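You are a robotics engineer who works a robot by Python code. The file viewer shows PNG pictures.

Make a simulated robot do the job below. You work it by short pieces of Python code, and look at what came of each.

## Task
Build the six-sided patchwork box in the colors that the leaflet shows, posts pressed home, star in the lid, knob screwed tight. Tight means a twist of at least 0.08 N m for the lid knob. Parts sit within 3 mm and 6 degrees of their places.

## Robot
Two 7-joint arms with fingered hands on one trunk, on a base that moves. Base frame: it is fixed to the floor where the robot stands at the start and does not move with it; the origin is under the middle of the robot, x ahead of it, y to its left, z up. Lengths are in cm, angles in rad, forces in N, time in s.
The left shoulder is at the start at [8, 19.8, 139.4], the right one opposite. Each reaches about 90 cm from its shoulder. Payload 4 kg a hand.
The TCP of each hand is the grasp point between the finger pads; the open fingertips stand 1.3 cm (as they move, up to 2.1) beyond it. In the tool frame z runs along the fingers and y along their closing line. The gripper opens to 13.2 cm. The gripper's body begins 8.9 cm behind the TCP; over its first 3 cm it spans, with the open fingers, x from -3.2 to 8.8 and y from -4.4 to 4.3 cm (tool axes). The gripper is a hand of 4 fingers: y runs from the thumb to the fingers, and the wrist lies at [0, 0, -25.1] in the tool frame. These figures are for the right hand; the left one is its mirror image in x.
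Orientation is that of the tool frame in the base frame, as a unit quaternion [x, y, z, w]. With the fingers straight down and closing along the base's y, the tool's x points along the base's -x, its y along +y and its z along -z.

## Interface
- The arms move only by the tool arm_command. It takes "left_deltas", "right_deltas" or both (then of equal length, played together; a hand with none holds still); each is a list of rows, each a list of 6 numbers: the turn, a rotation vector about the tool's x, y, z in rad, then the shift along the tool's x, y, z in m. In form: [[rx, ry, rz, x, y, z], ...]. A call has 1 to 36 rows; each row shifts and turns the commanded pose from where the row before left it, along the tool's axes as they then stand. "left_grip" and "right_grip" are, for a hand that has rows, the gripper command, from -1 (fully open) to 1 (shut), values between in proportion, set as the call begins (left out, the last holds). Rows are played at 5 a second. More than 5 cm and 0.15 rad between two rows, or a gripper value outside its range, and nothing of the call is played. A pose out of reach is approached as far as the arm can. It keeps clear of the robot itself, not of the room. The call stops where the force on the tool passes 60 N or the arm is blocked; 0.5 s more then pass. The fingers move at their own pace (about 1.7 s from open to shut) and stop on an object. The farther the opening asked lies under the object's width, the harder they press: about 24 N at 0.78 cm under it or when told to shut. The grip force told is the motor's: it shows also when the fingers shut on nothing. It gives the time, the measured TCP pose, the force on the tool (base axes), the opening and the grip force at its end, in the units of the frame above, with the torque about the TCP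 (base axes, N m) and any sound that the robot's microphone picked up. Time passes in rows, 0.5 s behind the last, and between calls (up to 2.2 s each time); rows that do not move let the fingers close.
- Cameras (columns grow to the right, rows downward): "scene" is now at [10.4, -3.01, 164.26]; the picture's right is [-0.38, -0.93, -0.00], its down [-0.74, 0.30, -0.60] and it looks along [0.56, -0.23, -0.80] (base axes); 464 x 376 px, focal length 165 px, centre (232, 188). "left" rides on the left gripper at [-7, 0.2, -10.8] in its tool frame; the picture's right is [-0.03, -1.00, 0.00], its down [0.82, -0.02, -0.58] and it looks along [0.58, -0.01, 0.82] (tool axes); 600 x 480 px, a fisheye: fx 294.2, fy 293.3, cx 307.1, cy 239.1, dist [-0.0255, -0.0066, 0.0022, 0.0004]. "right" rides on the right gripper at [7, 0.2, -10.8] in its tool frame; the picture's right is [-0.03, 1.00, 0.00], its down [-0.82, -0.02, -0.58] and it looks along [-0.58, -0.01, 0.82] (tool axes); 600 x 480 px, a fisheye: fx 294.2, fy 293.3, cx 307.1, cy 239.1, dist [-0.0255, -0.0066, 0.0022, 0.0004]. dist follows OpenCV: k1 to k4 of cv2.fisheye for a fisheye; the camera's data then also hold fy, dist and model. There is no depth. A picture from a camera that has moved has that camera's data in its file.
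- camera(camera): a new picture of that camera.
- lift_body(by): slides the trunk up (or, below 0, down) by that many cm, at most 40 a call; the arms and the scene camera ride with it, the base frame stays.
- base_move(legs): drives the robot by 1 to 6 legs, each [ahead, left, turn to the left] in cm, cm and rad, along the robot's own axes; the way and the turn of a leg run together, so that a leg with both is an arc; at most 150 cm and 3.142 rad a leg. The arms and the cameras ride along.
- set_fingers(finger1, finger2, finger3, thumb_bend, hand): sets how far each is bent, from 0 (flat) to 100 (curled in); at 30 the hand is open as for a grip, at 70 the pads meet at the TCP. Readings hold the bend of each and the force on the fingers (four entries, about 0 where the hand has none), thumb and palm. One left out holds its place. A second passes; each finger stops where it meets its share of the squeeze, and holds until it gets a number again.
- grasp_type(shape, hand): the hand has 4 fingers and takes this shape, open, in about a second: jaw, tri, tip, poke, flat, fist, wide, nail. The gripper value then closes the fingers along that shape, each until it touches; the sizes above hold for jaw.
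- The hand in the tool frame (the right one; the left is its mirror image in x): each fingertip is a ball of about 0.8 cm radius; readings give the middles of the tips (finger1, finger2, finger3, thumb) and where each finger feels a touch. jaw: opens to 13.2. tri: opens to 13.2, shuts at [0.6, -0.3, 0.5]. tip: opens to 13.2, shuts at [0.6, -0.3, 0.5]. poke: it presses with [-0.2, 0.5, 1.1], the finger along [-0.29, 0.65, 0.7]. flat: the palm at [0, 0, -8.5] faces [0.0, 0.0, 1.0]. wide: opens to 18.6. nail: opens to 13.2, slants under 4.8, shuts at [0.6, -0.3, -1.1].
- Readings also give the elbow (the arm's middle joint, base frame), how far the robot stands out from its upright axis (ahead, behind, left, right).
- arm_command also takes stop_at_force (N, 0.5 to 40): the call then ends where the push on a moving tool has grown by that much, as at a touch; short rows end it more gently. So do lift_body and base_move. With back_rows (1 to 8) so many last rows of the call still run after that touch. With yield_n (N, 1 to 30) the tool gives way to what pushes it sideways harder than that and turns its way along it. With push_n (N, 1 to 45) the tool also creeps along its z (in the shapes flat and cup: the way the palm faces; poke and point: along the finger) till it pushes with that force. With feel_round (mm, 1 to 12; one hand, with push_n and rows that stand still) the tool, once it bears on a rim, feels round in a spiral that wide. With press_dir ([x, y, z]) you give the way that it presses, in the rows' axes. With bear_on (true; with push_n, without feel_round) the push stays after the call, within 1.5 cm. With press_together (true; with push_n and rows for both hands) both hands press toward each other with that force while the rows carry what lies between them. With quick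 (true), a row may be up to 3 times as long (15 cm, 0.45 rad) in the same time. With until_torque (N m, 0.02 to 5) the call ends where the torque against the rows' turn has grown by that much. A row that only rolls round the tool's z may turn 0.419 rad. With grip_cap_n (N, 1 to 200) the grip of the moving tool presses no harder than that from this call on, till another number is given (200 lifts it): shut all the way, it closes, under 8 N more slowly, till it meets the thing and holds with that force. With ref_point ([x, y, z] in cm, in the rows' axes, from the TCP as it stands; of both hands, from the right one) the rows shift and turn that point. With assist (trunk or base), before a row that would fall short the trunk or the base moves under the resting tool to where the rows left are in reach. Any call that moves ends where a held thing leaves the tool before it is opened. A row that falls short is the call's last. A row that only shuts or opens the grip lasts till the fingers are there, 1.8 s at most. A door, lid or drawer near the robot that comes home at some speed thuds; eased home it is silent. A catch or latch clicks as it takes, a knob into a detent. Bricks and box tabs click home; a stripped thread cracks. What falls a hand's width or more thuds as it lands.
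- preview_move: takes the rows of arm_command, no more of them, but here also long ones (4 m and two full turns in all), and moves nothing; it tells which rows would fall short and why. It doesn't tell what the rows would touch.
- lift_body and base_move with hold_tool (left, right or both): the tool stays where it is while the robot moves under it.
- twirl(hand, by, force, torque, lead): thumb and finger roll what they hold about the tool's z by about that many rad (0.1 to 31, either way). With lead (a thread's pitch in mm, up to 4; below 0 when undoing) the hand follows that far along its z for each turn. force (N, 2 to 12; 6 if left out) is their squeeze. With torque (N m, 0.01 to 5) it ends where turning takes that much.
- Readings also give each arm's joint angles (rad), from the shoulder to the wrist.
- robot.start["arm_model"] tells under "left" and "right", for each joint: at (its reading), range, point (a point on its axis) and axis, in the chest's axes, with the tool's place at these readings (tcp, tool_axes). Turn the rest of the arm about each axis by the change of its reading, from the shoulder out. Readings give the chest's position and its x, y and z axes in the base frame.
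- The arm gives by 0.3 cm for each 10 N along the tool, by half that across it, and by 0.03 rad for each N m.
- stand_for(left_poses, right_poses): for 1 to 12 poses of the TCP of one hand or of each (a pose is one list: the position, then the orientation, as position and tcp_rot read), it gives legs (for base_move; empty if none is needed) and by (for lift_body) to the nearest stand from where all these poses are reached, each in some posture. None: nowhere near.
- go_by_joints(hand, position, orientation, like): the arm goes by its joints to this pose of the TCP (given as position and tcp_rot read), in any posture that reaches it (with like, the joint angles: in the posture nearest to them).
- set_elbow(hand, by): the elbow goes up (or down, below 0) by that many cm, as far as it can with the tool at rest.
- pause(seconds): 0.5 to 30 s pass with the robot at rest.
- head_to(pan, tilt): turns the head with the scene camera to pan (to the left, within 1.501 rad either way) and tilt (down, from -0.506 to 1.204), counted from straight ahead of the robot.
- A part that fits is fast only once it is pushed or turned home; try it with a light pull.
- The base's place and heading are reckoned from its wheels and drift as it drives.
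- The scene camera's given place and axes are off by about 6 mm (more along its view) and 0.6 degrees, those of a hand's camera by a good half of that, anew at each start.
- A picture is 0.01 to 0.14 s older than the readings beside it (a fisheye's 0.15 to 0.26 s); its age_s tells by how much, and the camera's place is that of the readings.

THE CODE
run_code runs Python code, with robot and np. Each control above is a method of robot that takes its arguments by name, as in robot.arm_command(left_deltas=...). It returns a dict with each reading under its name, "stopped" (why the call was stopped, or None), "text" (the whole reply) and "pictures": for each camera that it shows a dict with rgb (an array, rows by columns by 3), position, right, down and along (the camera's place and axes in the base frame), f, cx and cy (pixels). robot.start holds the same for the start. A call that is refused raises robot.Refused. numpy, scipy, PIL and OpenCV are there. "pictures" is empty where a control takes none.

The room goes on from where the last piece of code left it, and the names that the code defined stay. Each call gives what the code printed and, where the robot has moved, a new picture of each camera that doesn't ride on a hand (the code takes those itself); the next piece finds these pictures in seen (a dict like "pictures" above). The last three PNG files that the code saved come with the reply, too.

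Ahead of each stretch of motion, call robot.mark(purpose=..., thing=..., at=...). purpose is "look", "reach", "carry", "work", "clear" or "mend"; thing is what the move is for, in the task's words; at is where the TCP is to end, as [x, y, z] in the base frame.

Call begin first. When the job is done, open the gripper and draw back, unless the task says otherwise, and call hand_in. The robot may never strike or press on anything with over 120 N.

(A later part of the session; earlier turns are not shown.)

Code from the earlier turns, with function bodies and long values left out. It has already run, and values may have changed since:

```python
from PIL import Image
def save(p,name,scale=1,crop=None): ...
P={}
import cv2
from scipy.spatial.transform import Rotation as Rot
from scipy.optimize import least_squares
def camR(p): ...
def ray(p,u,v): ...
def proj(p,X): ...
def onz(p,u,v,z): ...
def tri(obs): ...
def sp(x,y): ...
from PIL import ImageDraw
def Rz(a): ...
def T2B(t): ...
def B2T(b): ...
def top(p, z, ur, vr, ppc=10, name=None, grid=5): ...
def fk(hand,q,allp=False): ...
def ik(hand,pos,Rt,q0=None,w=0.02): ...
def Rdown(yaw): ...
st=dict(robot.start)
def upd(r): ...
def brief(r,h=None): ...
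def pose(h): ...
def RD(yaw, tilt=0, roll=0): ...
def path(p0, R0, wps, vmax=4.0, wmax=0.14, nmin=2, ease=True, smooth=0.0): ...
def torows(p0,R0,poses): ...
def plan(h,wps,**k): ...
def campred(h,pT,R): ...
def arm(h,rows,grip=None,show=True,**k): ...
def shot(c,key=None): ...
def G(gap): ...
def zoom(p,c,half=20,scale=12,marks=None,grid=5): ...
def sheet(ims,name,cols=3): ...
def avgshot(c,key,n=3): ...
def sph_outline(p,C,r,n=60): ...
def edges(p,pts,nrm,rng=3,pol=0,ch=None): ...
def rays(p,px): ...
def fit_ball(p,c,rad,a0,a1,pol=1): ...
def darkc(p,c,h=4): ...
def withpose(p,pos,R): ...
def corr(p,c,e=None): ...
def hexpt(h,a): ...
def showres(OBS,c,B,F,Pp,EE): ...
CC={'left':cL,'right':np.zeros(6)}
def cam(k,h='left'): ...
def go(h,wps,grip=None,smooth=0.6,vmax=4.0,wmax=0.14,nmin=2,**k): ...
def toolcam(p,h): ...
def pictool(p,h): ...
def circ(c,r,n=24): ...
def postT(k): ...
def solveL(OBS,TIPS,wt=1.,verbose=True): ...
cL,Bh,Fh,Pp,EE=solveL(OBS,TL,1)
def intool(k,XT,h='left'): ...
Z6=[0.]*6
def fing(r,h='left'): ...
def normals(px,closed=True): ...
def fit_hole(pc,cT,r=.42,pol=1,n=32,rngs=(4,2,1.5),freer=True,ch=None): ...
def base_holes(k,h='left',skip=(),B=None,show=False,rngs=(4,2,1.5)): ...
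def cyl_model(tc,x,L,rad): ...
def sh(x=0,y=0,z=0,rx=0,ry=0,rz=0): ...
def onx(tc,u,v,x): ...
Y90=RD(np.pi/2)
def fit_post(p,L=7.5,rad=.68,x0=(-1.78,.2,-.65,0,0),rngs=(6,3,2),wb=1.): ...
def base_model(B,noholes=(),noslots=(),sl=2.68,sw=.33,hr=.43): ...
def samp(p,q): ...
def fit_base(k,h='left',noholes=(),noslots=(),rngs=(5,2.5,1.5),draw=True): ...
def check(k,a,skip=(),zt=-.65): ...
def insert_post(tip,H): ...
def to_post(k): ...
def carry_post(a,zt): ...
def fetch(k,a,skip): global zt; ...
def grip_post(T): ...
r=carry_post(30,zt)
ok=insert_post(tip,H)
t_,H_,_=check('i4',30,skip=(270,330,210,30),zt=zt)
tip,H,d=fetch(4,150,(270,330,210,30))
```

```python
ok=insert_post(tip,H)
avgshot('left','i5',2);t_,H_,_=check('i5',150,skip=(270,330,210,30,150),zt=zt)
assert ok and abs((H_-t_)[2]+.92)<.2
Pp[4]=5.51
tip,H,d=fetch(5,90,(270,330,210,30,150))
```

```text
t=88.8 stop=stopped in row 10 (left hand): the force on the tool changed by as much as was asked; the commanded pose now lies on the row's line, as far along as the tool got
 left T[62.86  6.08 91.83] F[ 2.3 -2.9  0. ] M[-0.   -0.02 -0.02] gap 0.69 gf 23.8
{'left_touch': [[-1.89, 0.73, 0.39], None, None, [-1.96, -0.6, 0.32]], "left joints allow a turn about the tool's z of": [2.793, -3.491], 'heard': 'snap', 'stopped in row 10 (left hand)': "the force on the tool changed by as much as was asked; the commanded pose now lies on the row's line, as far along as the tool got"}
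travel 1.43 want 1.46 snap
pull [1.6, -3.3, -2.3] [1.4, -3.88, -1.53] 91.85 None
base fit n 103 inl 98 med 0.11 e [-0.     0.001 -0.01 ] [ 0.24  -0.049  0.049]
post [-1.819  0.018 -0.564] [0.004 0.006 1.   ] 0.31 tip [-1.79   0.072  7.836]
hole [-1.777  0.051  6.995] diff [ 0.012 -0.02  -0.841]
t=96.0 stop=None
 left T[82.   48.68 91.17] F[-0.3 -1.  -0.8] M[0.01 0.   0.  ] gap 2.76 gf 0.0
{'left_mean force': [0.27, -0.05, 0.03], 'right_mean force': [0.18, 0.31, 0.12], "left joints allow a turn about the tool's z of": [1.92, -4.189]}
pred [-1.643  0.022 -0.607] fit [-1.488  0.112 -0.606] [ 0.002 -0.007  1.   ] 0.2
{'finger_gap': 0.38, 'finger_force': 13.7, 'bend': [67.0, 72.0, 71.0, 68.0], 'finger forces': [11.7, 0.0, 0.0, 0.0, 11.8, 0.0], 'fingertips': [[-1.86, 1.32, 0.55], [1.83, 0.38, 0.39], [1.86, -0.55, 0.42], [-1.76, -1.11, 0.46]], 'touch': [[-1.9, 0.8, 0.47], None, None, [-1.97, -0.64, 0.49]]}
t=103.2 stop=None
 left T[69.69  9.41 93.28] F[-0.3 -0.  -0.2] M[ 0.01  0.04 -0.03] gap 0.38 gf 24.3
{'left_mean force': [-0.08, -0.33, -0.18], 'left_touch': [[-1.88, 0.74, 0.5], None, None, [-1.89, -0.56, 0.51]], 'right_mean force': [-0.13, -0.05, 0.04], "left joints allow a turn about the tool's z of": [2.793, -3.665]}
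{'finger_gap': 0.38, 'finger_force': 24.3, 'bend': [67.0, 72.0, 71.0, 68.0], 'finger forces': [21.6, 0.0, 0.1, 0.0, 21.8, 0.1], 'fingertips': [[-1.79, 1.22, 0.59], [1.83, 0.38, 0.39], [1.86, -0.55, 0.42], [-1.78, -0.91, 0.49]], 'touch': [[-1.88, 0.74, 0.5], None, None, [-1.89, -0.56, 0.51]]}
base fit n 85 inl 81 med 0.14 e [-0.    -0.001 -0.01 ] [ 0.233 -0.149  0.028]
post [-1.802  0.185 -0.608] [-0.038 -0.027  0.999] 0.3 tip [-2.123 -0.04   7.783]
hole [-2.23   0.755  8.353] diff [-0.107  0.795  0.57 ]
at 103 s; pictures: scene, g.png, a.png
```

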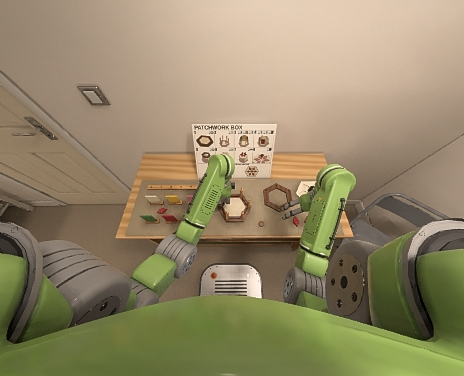

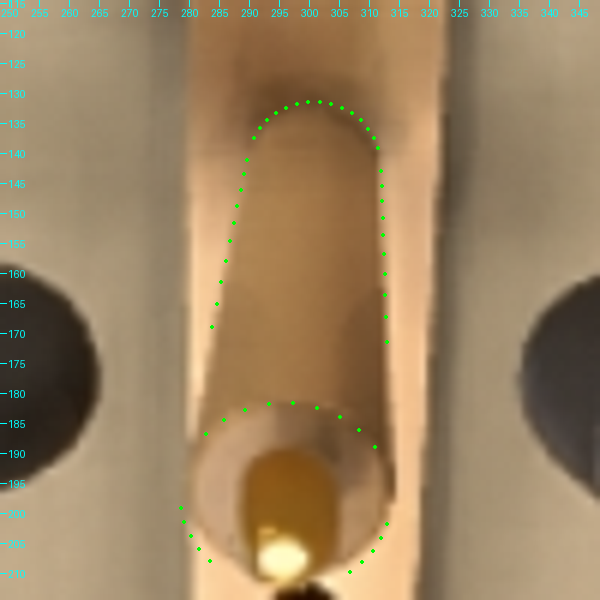

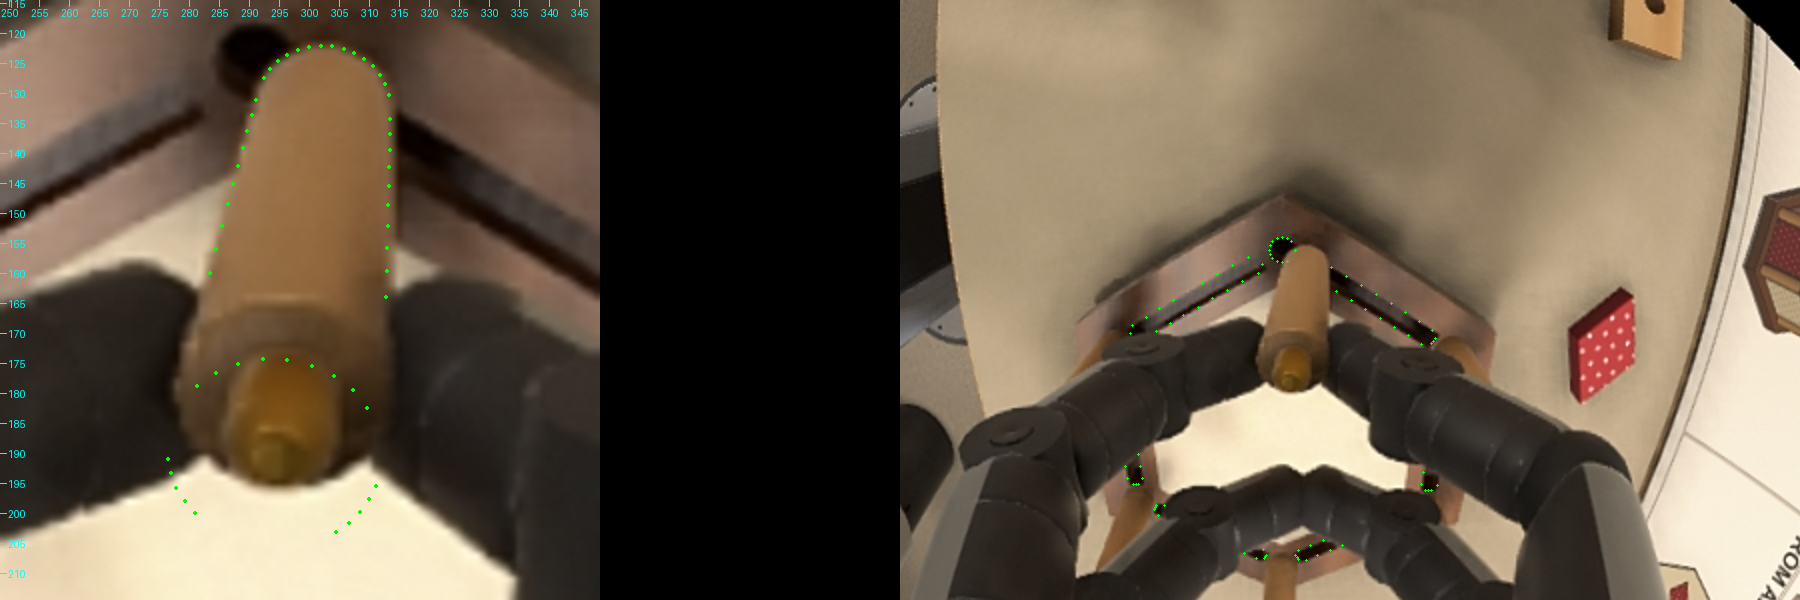

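```python
T,d,m,im=fit_post(P['h6'],7.5,x0=(-2.1,.15,zt,0,-.02));tip=T+8.4*d;print(T,d,m,tip,H-tip)
def insert_post(tip,H):
    dd=H-tip;z0=st['left_position'][2]
    robot.mark(purpose='work',thing='post',at=(np.array(st['left_position'])-[0,0,dd[2]+.95]).tolist())
    rows=[sh(.6*dd[0],.6*dd[1],0.),sh(.4*dd[0],.4*dd[1],.05),sh(z=.1),sh(z=.15)]
    rows+=[sh(z=.25)]*9
    r=arm('left',rows,stop_at_force=9);tr=z0-r['left_position'][2];print('travel',round(tr,2),'want',round(dd[2]+.92,2),r.get('heard'))
    ok=(r.get('heard') is not None and 'snap' in r['heard'])
    if ok:
        f0=max(r['left_contact_force'][2],0)
        r=arm('left',[sh(z=-(.2+.03*f0)/2)]*2+[Z6,Z6],show=False)
        print('pull',r['left_contact_force'],r.get('left_mean force'),r['left_position'][2],r.get('heard'))
    return ok
ok=insert_post(tip,H)
avgshot('left','i6',2);t_,H_,_=check('i6',90,skip=(270,330,210,30,150,90),zt=zt)
```

```text
[-2.19   0.116 -0.606] [ 0.015 -0.019  1.   ] 0.2876430567390495 [-2.067 -0.041  7.792] [-0.163  0.795  0.561]
t=106.1 stop=stopped in row 12 (left hand): the force on the tool changed by as much as was asked; the commanded pose now lies on the row's line, as far along as the tool got
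 left T[68.87  9.58 92.04] F[ 2.7 -2.8  1.6] M[ 0.03 -0.02 -0.01] gap 0.43 gf 23.8
{'left_touch': [[-1.88, 0.85, 0.52], None, None, [-1.9, -0.63, 0.57]], "left joints allow a turn about the tool's z of": [2.793, -3.665], 'heard': 'snap', 'stopped in row 12 (left hand)': "the force on the tool changed by as much as was asked; the commanded pose now lies on the row's line, as far along as the tool got"}
travel 1.24 want 1.48 snap
pull [1.2, -2.0, -2.7] [1.14, -2.55, -2.65] 92.26 None
base fit n 68 inl 64 med 0.11 e [-0.001 -0.001 -0.016] [ 0.339 -0.119 -0.052]
post [-1.853  0.186 -0.608] [-0.022 -0.019  1.   ] 0.29 tip [-2.036  0.029  7.789]
hole [-1.974  0.033  7.036] diff [ 0.062  0.004 -0.753]
at 107 s; pictures: scene, a.png
```

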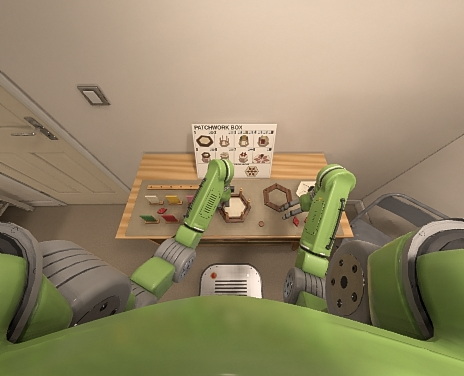

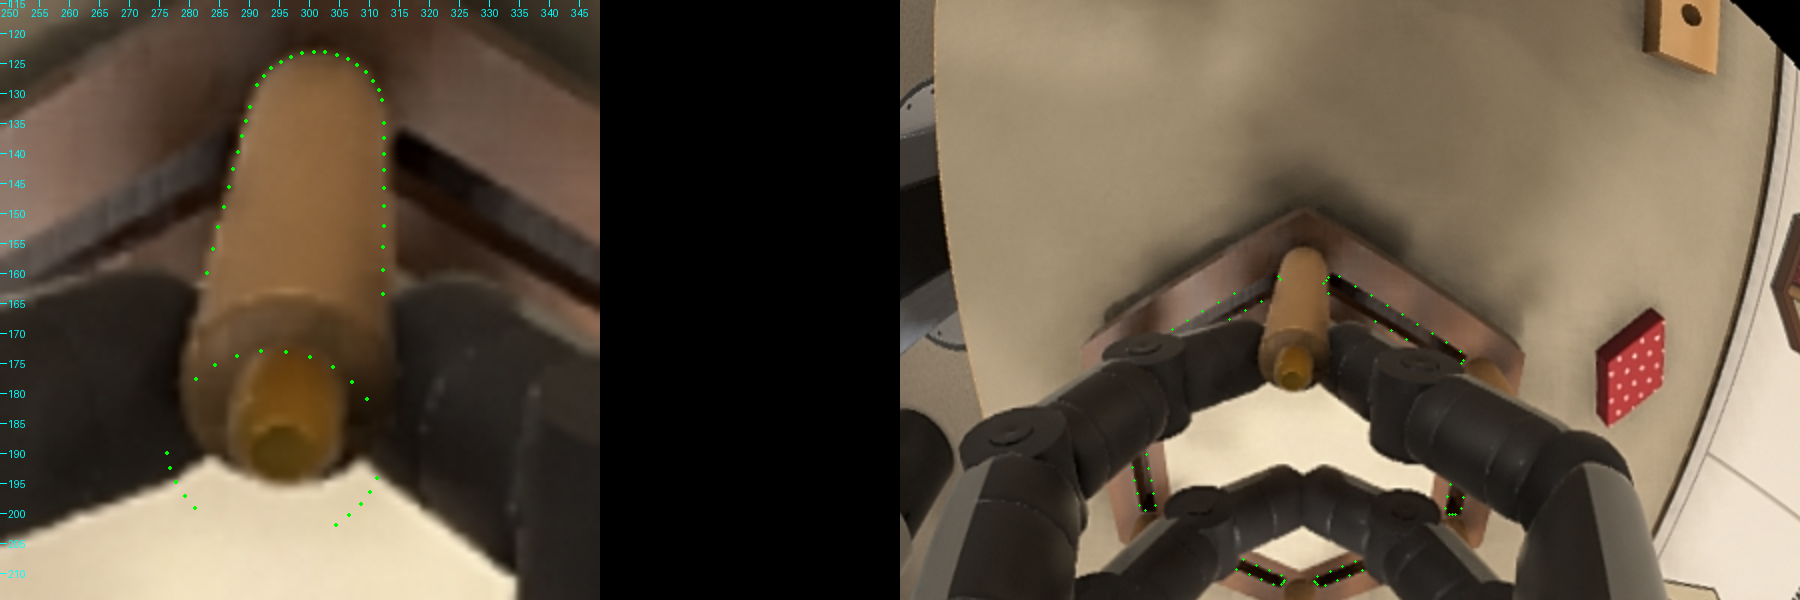

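```python
ims=[]
for k in ('g2','g3','g5','g6'):
    im=Image.fromarray(np.clip(P[k]['rgb'],0,255).astype(np.uint8)).crop((0,0,220,260)).resize((660,780),Image.BICUBIC);ims.append(im)
sheet(ims,'a.png',2)
def side(p,u,vr,zr,ppc=40):
    vs=np.arange(vr[0],vr[1],1/ppc);zs=np.arange(zr[1],zr[0],-1/ppc);Z,V=np.meshgrid(zs,vs,indexing='ij')
    px=proj(p,T2B(np.stack([np.full_like(V,u),V,Z],-1))).astype(np.float32)
    I=Image.fromarray(cv2.remap(np.clip(p['rgb'],0,255).astype(np.uint8),px[...,0],px[...,1],cv2.INTER_CUBIC));d=ImageDraw.Draw(I)
    for v in range(int(np.ceil(vr[0])),int(vr[1])+1):
        d.text(((v-vr[0])*ppc-5,2),str(v),fill=(0,0,255))
        for z in range(int(np.ceil(zr[0])),int(zr[1])+1):
            x,y=(v-vr[0])*ppc,(zr[1]-z)*ppc;d.ellipse([x-1,y-1,x+1,y+1],fill=(0,255,255))
    for z in range(int(np.ceil(zr[0])),int(zr[1])+1): d.text((2,(zr[1]-z)*ppc-5),str(z),fill=(0,0,255))
    return I
sheet([zoom(P['g1'],(118,135),70,6),zoom(P['left1'],(100,75),60,7)],'b.png',2)
```

```text
at 107 s; pictures: a.png, b.png
```

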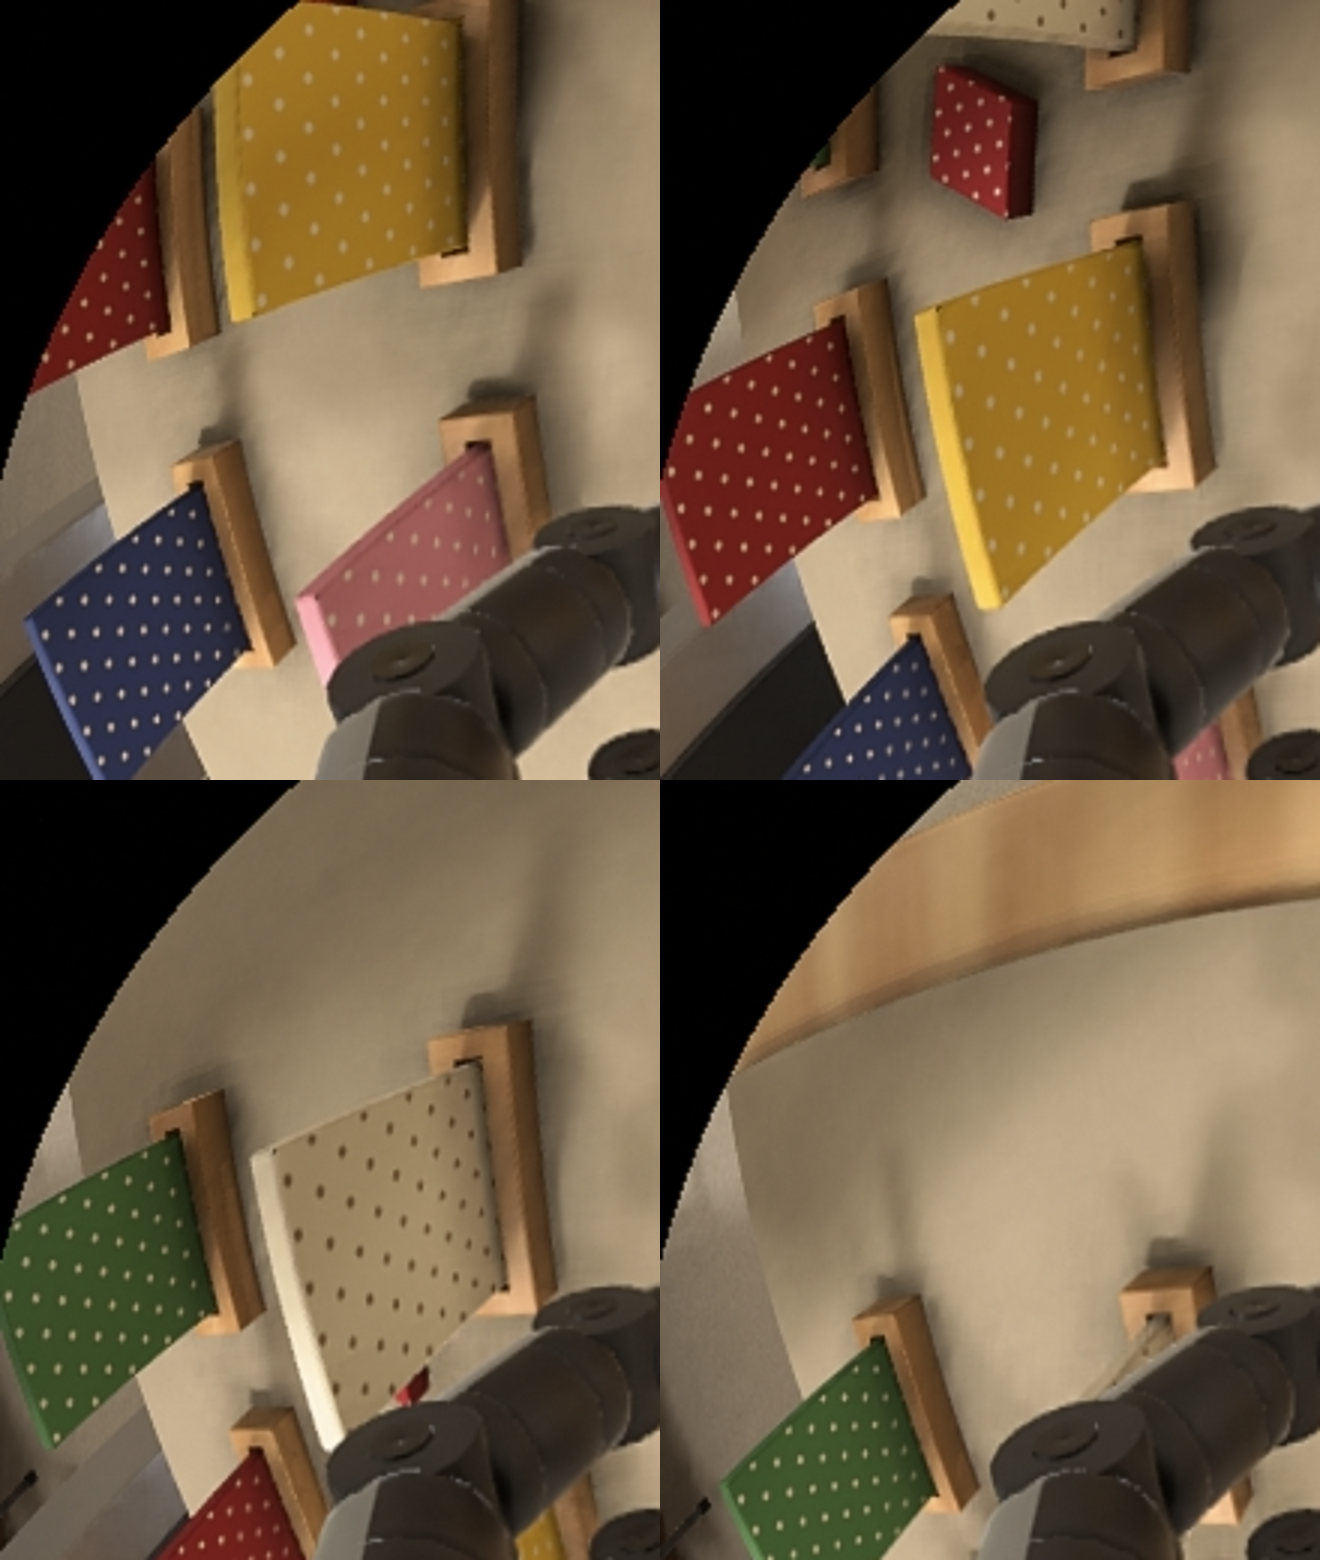

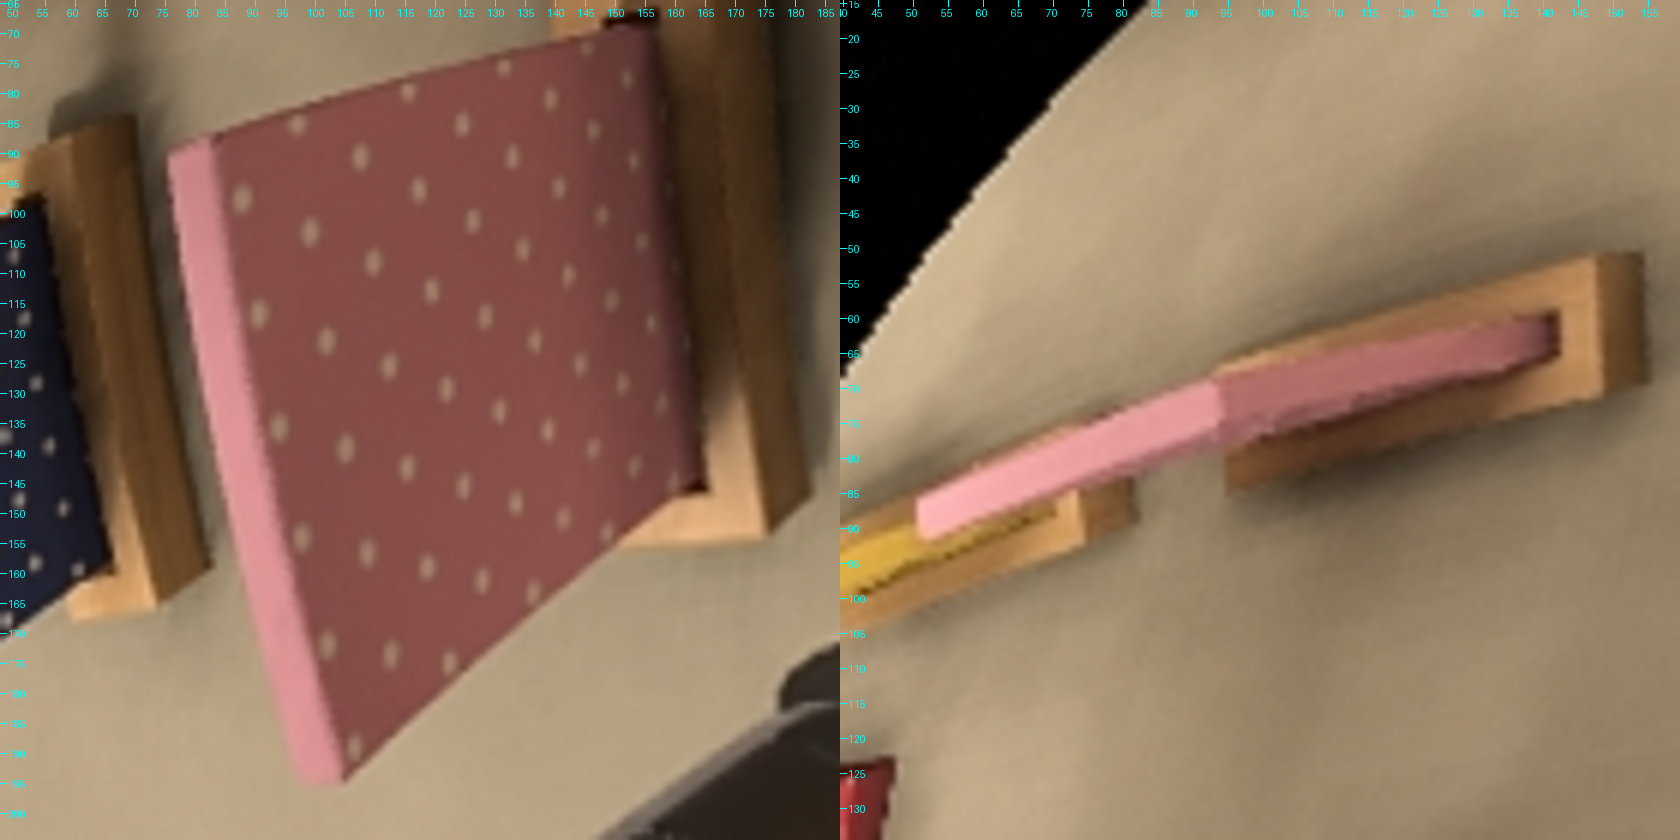

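```python
def TT(*o): 
    X,e=tri([(cam(k),*q) for k,q in o]);return B2T(X).round(2),np.round(max(e),2)
for n,a,b in [('+v-u',(75.5,90.5),(51.5,92.0)),('+v+u',(82.5,87.3),(50.7,86)),('-v-u',(97.5,194.5),(94.3,75)),('-v+u',(104.8,195),(92.8,68.7)),('holder top',(175.3,154),(146.7,50.8)),('holder bot',(182.7,147),(153.8,50.5))]:
    print(n,TT(('g1',a),('left1',b)))
zp=TT(('g1',(104.8,195)),('left1',(92.8,68.7)))[0][2]
def OZ(k,q,z,h='left'): return B2T(onz(cam(k,h),*q,z)).round(2)
print('green',OZ('g5',(18.3,222.7),zp),OZ('g6',(22.7,234.3),zp),OZ('g6',(20.3,235.3),zp))
print('cream',OZ('g5',(273/3,370/3),zp),OZ('g5',(252/3,378/3),zp),OZ('g5',(326/3,668/3),zp))
print('yellow',OZ('g3',(277/3,308/3),zp),OZ('g3',(256/3,315/3),zp),OZ('g3',(340/3,608/3),zp),OZ('g2',(252/3,319/3),zp))
print('red',OZ('g3',(53/3,624/3),zp),OZ('left1',(91/2,403/2),zp),OZ('left1',(46/2,405/2),zp))
print('blue',OZ('g2',(32/3,617/3),zp),OZ('left1',(150/2,393/2),zp))
```

```text
+v-u (array([72.02, 27.92, 91.26]), np.float64(0.02))
+v+u (array([72.54, 27.93, 91.28]), np.float64(0.05))
-v-u (array([71.98, 22.7 , 91.28]), np.float64(0.04))
-v+u (array([72.52, 22.7 , 91.36]), np.float64(0.01))
holder top (array([73.26, 21.92, 84.2 ]), np.float64(0.01))
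holder bot (array([73.24, 21.93, 82.77]), np.float64(0.01))
green [63.12 42.82 91.36] [62.99 48.03 91.36] [62.52 47.94 91.36]
cream [72.98 47.89 91.36] [72.5  47.85 91.36] [72.46 42.75 91.36]
yellow [73.06 37.96 91.36] [72.59 37.95 91.36] [72.98 32.88 91.36] [72.86 32.65 91.36]
red [63.38 33.01 91.36] [62.16 32.95 91.36] [62.38 37.63 91.36]
blue [63.18 28.16 91.36] [62.34 27.95 91.36]
at 107 s; pictures: none, as the robot has not moved
```

```python
PAN={'pink':(72.26,25.3),'yellow':(72.45,35.3),'cream':(72.6,45.3),'blue':(62.4,25.35),'red':(62.5,35.3),'green':(62.65,45.3)}
ZP=91.3
def to_panel(c,dz=-.15):
    p0,R0=pose('left');p0=B2T(p0);g=np.array([*PAN[c],90.5+dz])
    robot.mark(purpose='reach',thing=c+' panel',at=T2B(g).tolist())
    dv=g-p0;dv[2]=0;dv/=np.linalg.norm(dv)
    rows=plan('left',[([p0[0],p0[1],95.8],R0),(np.array([p0[0],p0[1],96.5])+1.5*dv,R0),(np.array([g[0],g[1],95.5])-1.5*dv,Y90),([g[0],g[1],94.5],Y90),(g,Y90)],smooth=.35,vmax=3.8)
    r=arm('left',[Z6,Z6]+rows+[Z6]*3,G(2.7))
    return avgshot('left','p_'+c,2)
p=to_panel('green');save(p,'l.png',2);sheet([zoom(p,(300,190),75,7)],'a.png',1)
```

```text
t=111.8 stop=None
 left T[62.59 45.38 90.25] F[-0.1  0.1  0.1] M[-0.01 -0.01 -0.02] gap 2.6 gf 0.1
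{'left_mean force': [0.22, -0.04, -0.24], 'right_mean force': [-0.02, -0.3, 0.4], "left joints allow a turn about the tool's z of": [1.745, -4.538]}
at 112 s; pictures: scene, l.png, a.png
```

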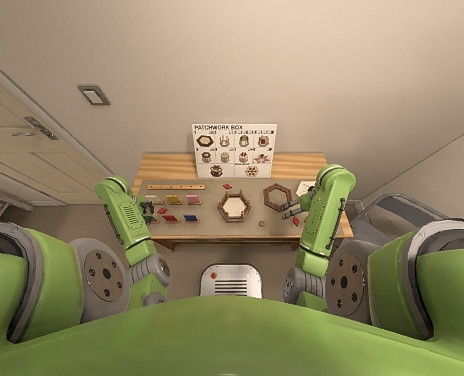

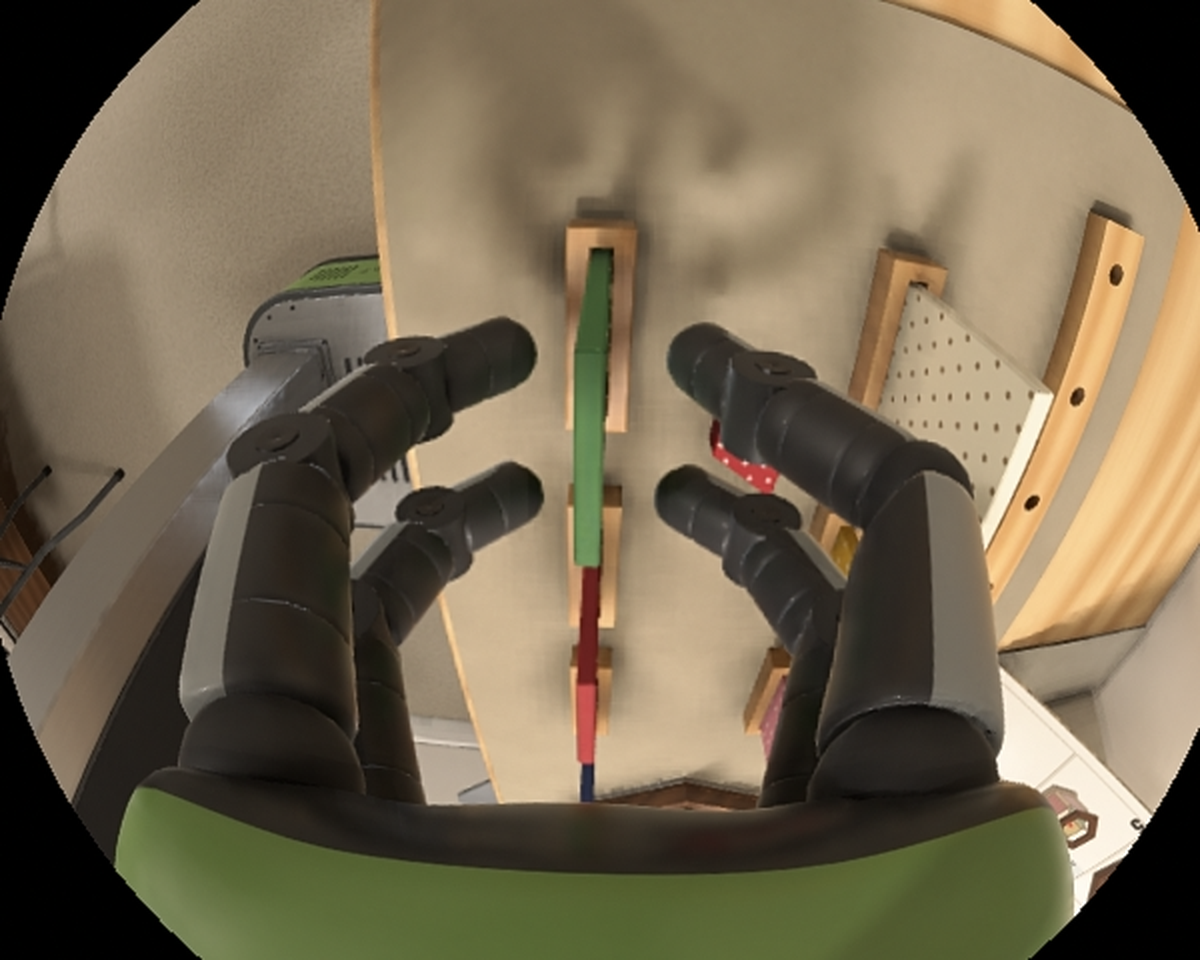

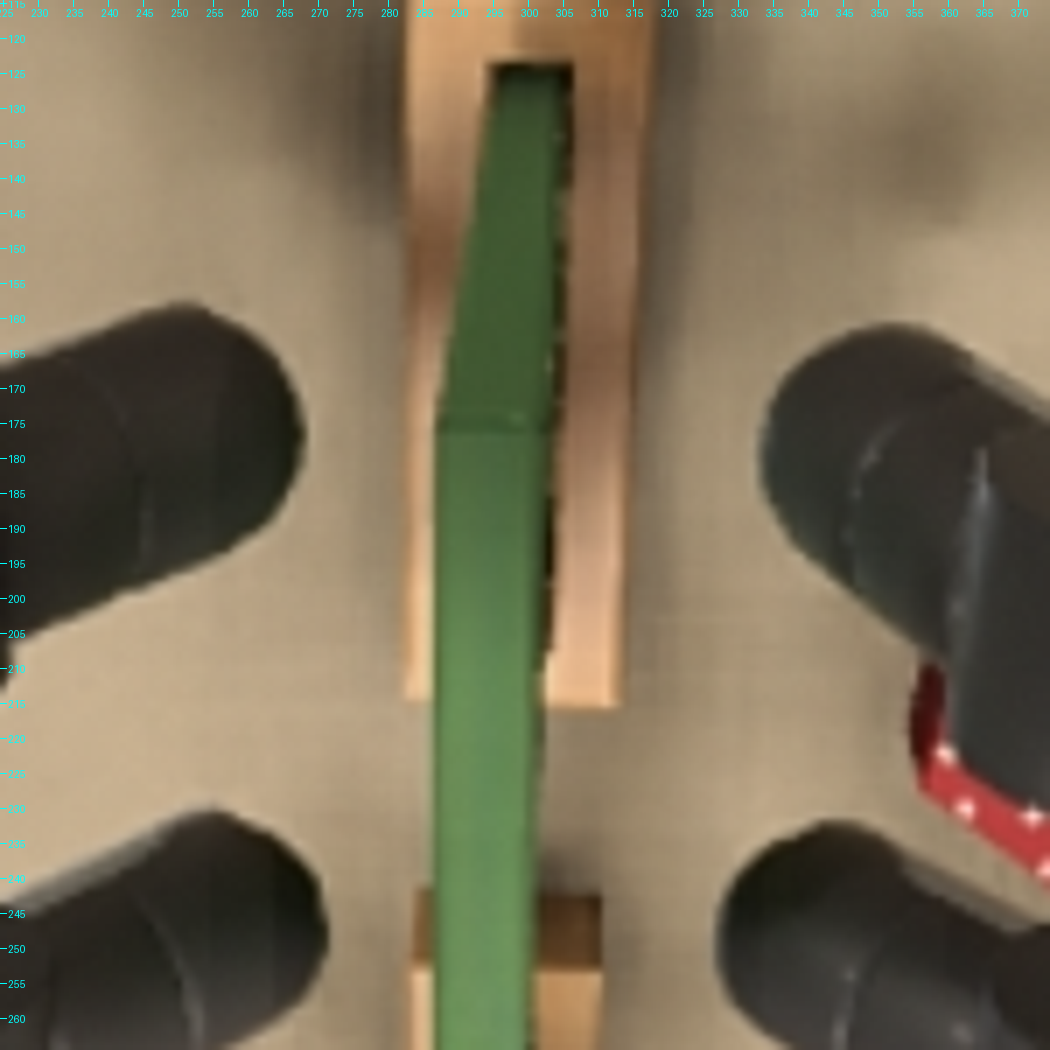

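```python
p=P['p_green'];tc=toolcam(p,'left');zt=intool('p_green',[*PAN['green'],ZP])[2];print(zt,intool('p_green',[*PAN['green'],ZP]))
for q in[(286.7,175.7),(301.5,175.7),(288,282.5),(300,282.5)]: print(onz(tc,*q,zt))
for q in[(295.5,125.5),(303.8,125.5)]: print(onz(tc,*q,zt+7.1))
PW,PT_=5.2,.5
def pan_model(tc,x,Hh,bottom=True):
    R=Rot.from_rotvec(x[3:6]).as_matrix();c=np.array(x[:3]);pts=[];nr=[]
    for sg in(1,-1):
        for s in np.linspace(-2.4,2.4,12): pts.append([s,sg*PT_/2,0]);nr.append([0,sg,0])
        for s in np.linspace(2.2,Hh-.3,10): pts.append([-PW/2,sg*PT_/2,s]);nr.append([0,sg,0])
        for s in(-.12,0,.12): pts.append([sg*PW/2,s,0]);nr.append([sg,0,0])
    if bottom:
        for s in(-.1,0,.1): pts.append([-PW/2,s,Hh]);nr.append([-1,0,0])
    pts=np.array(pts)@R.T+c;nr=np.array(nr)@R.T;px=proj(tc,pts);n=proj(tc,pts+.01*nr)-px
    return px,n/np.linalg.norm(n,axis=1)[:,None],R,c
def fit_panel(p,x0,Hh=8.2,bottom=True,rngs=(7,3,2),sry=.01):
    tc=toolcam(p,'left');x=np.array(x0,float)
    for rng in rngs:
        px,n,_,_=pan_model(tc,x,Hh,bottom);e,w=edges(p,px,n,rng)
        s=least_squares(lambda x:np.r_[((pan_model(tc,x,Hh,bottom)[0]-e)*n).sum(1),(x[2]-x0[2])/.15,(x[4]-x0[4])/sry],x,loss='cauchy',f_scale=.6);x=s.x
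    px,n,R,c=pan_model(tc,x,Hh,bottom)
    return x,np.median(np.abs(s.fun)),zoom(p,(300,200),90,5,px)
x,m,im=fit_panel(p,[0,.2,zt,0,0,0],7.1,False);print(x,m);im.save('a.png')
```

```text
-1.124528961433965 [ 0.055  0.116 -1.125]
[-2.635  0.432 -1.125]
[-2.644 -0.087 -1.125]
[ 2.539  0.452 -1.125]
[ 2.522 -0.09  -1.125]
[-2.757  0.374  5.975]
[-2.765 -0.098  5.975]
[-0.916  0.13  -2.568  0.002 -0.199  0.03 ] 0.3029538005769176
at 112 s; pictures: a.png
```

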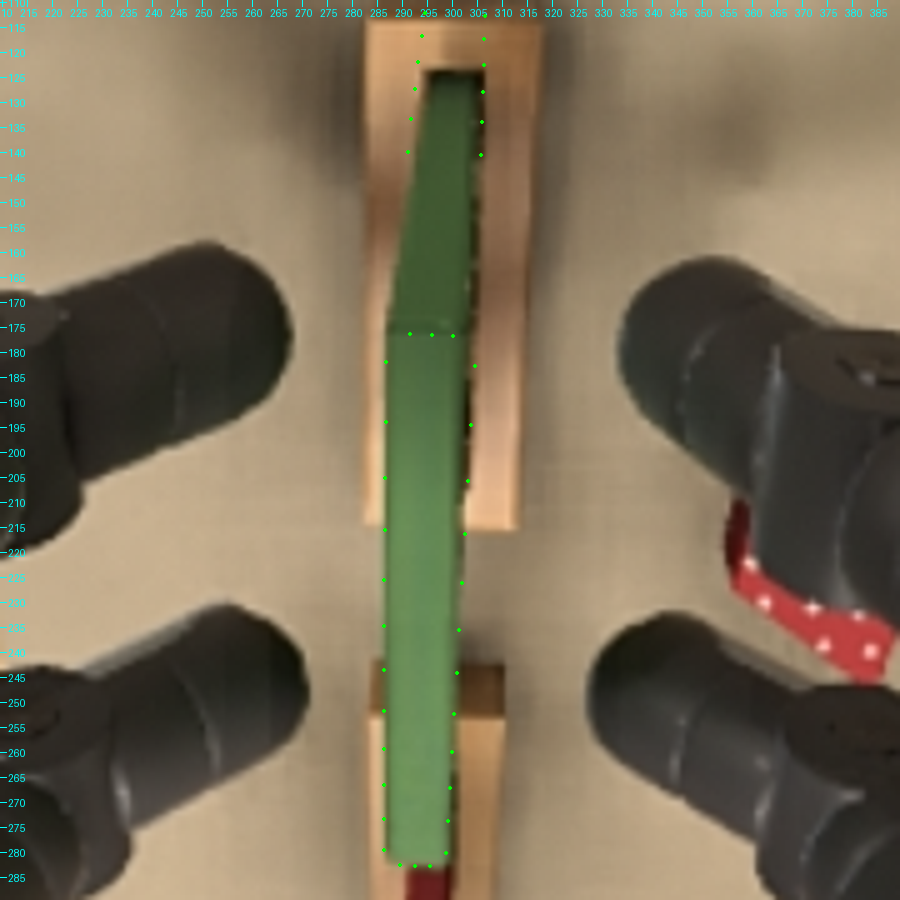

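```python
r=arm('left',[sh(0,.1)]+[Z6]*7,1);fing(r)
p=avgshot('left','c_green',2);sheet([zoom(p,(300,200),90,5)],'a.png',1)
```

```text
t=113.8 stop=None
 left T[62.56 45.36 90.3 ] F[-1.   0.8  0.9] M[-0.03  0.01 -0.02] gap 0.36 gf 24.1
{'left_mean force': [-0.17, 0.06, 0.1], 'left_touch': [[-1.82, 0.29, 0.5], [1.78, 0.31, 0.42], [1.72, -0.27, 0.42], [-1.8, -0.33, 0.36]], 'right_mean force': [0.15, -0.01, -0.38], "left joints allow a turn about the tool's z of": [1.745, -4.538]}
{'finger_gap': 0.36, 'finger_force': 24.1, 'bend': [70.0, 70.0, 70.0, 69.0], 'finger forces': [21.1, 20.9, 20.3, 0.1, 21.4, 0.0], 'fingertips': [[-1.78, 0.73, 0.51], [1.85, 0.81, 0.34], [1.77, -0.82, 0.43], [-1.86, -0.78, 0.43]], 'touch': [[-1.82, 0.29, 0.5], [1.78, 0.31, 0.42], [1.72, -0.27, 0.42], [-1.8, -0.33, 0.36]]}
at 114 s; pictures: scene, a.png
```

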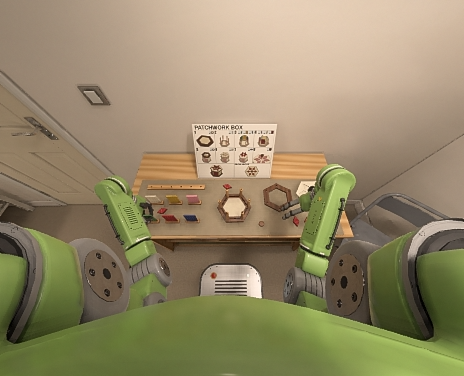

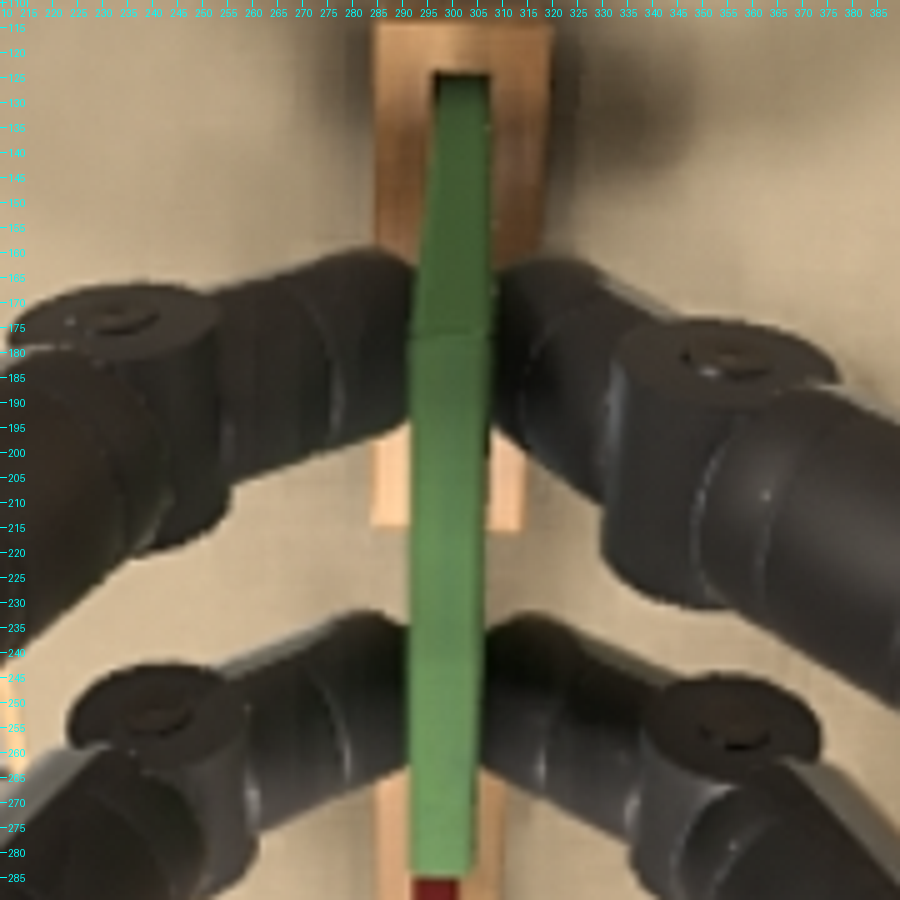

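```python
def implied(k,h='left',B=None):
    B=Bh if B is None else B
    a=cam(k,h);b=corr(P[k],CC[h]);M=camR(b)@camR(a).T
    c=B2T(b['position']+M@(T2B(B[:3])-a['position']));return np.r_[c,B[3]+Rot.from_matrix(M).as_rotvec()[2]]
for k in('h1','i1','i1b','h2','i2','h3c','i3','h4','i4','h5','i5','h6','i6'): print(k,implied(k))
Bnew=np.r_[np.mean([implied(k) for k in('h5','i5','h6','i6')],0),Bh[4]];print(Bnew)
def slotT(a,B): 
    t=np.radians(a)+B[3];return np.array(B[:3])+B[4]*np.cos(np.pi/6)*np.array([np.cos(t),np.sin(t),0])
def carry_rows(a,yaw,zh=100.5):
    p0=B2T(pose('left')[0]);s=slotT(a,Bnew);Rt=RD(np.radians(yaw)+Bnew[3])
    rows=[sh(z=-.4),sh(z=-.9)]
    p1,R1=pose('left');p1=p1+R1@np.array([0,0,-1.3])
    dv=s-p0;dv[2]=0;dv/=np.linalg.norm(dv)
    w=[([p0[0],p0[1],99.8],Y90),(np.array([p0[0],p0[1],101.3])+2*dv,Y90),(np.array([s[0],s[1],102.2])-1.5*dv,Rt),([s[0],s[1],101.7],Rt),([s[0],s[1],zh],Rt)]
    return rows+torows(p1,R1,path(p1,R1,[(T2B(x[0]),x[1]) for x in w],vmax=3.6,smooth=.35))+[Z6]*3,s
rows,s=carry_rows(60,150);print(len(rows),robot.preview_move(left_deltas=rows)['text'])
```

```text
h1 [68.91   4.191 84.906 -0.012]
i1 [69.048  4.296 84.947 -0.01 ]
i1b [69.083  4.356 84.99  -0.011]
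h2 [69.076  4.243 84.996 -0.013]
i2 [69.122  4.354 84.919 -0.014]
h3c [69.149  4.4   84.96  -0.011]
i3 [68.963  4.356 84.947 -0.009]
h4 [69.131  4.496 84.97  -0.013]
i4 [69.108  4.334 84.879 -0.004]
h5 [68.895  4.45  84.852  0.   ]
i5 [68.931  4.478 84.889 -0.002]
h6 [68.927  4.488 84.911 -0.002]
i6 [68.884  4.476 84.985  0.003]
[68.909  4.473 84.909 -0.     6.974]
20 every row is in reach
left fingertips at the last pose, as now bent (base frame): [[68.5, -17.4, 100.0], [70.6, -20.3, 100.1], [71.9, -19.3, 100.1], [69.7, -16.5, 100.1]]
at 114 s; pictures: scene
```

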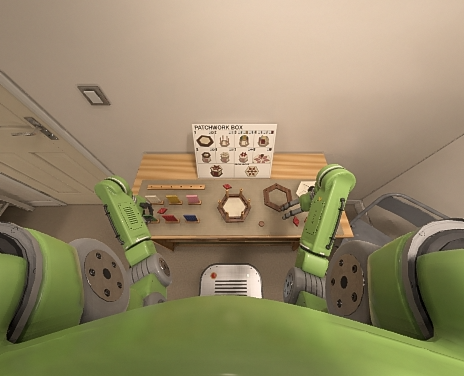

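```python
Bold=Bh.copy();Bh=Bnew.copy()
robot.mark(purpose='carry',thing='green panel',at=T2B([s[0],s[1],91.3]).tolist())
r=arm('left',rows);fing(r)
p=avgshot('left','k_green',2)
ALLH=(30,90,150,210,270,330)
im=fit_base('k_green',noholes=ALLH);im.save('l.png');sheet([zoom(p,(300,200),95,6)],'a.png',1)
```

```text
t=117.8 stop=None
 left T[ 71.92   9.64 100.37] F[-0.8 -0.6 -0.2] M[-0.02 -0.04 -0.02] gap 0.43 gf 24.5
{'left_mean force': [0.09, 0.03, -0.05], 'left_touch': [[-1.83, 0.3, 0.42], [1.84, 0.32, 0.39], [1.78, -0.27, 0.44], [-1.86, -0.3, 0.44]], 'right_mean force': [-0.16, 0.44, -0.19], "left joints allow a turn about the tool's z of": [3.665, -2.793]}
{'finger_gap': 0.43, 'finger_force': 24.5, 'bend': [70.0, 70.0, 71.0, 69.0], 'finger forces': [21.3, 20.8, 20.8, 0.1, 21.3, 0.0], 'fingertips': [[-1.87, 0.72, 0.42], [1.85, 0.81, 0.34], [1.77, -0.82, 0.43], [-1.86, -0.78, 0.43]], 'touch': [[-1.83, 0.3, 0.42], [1.84, 0.32, 0.39], [1.78, -0.27, 0.44], [-1.86, -0.3, 0.44]]}
base fit n 88 inl 85 med 0.16 e [-0.001 -0.    -0.007] [0.018 0.006 0.008]
at 118 s; pictures: scene, l.png, a.png
```

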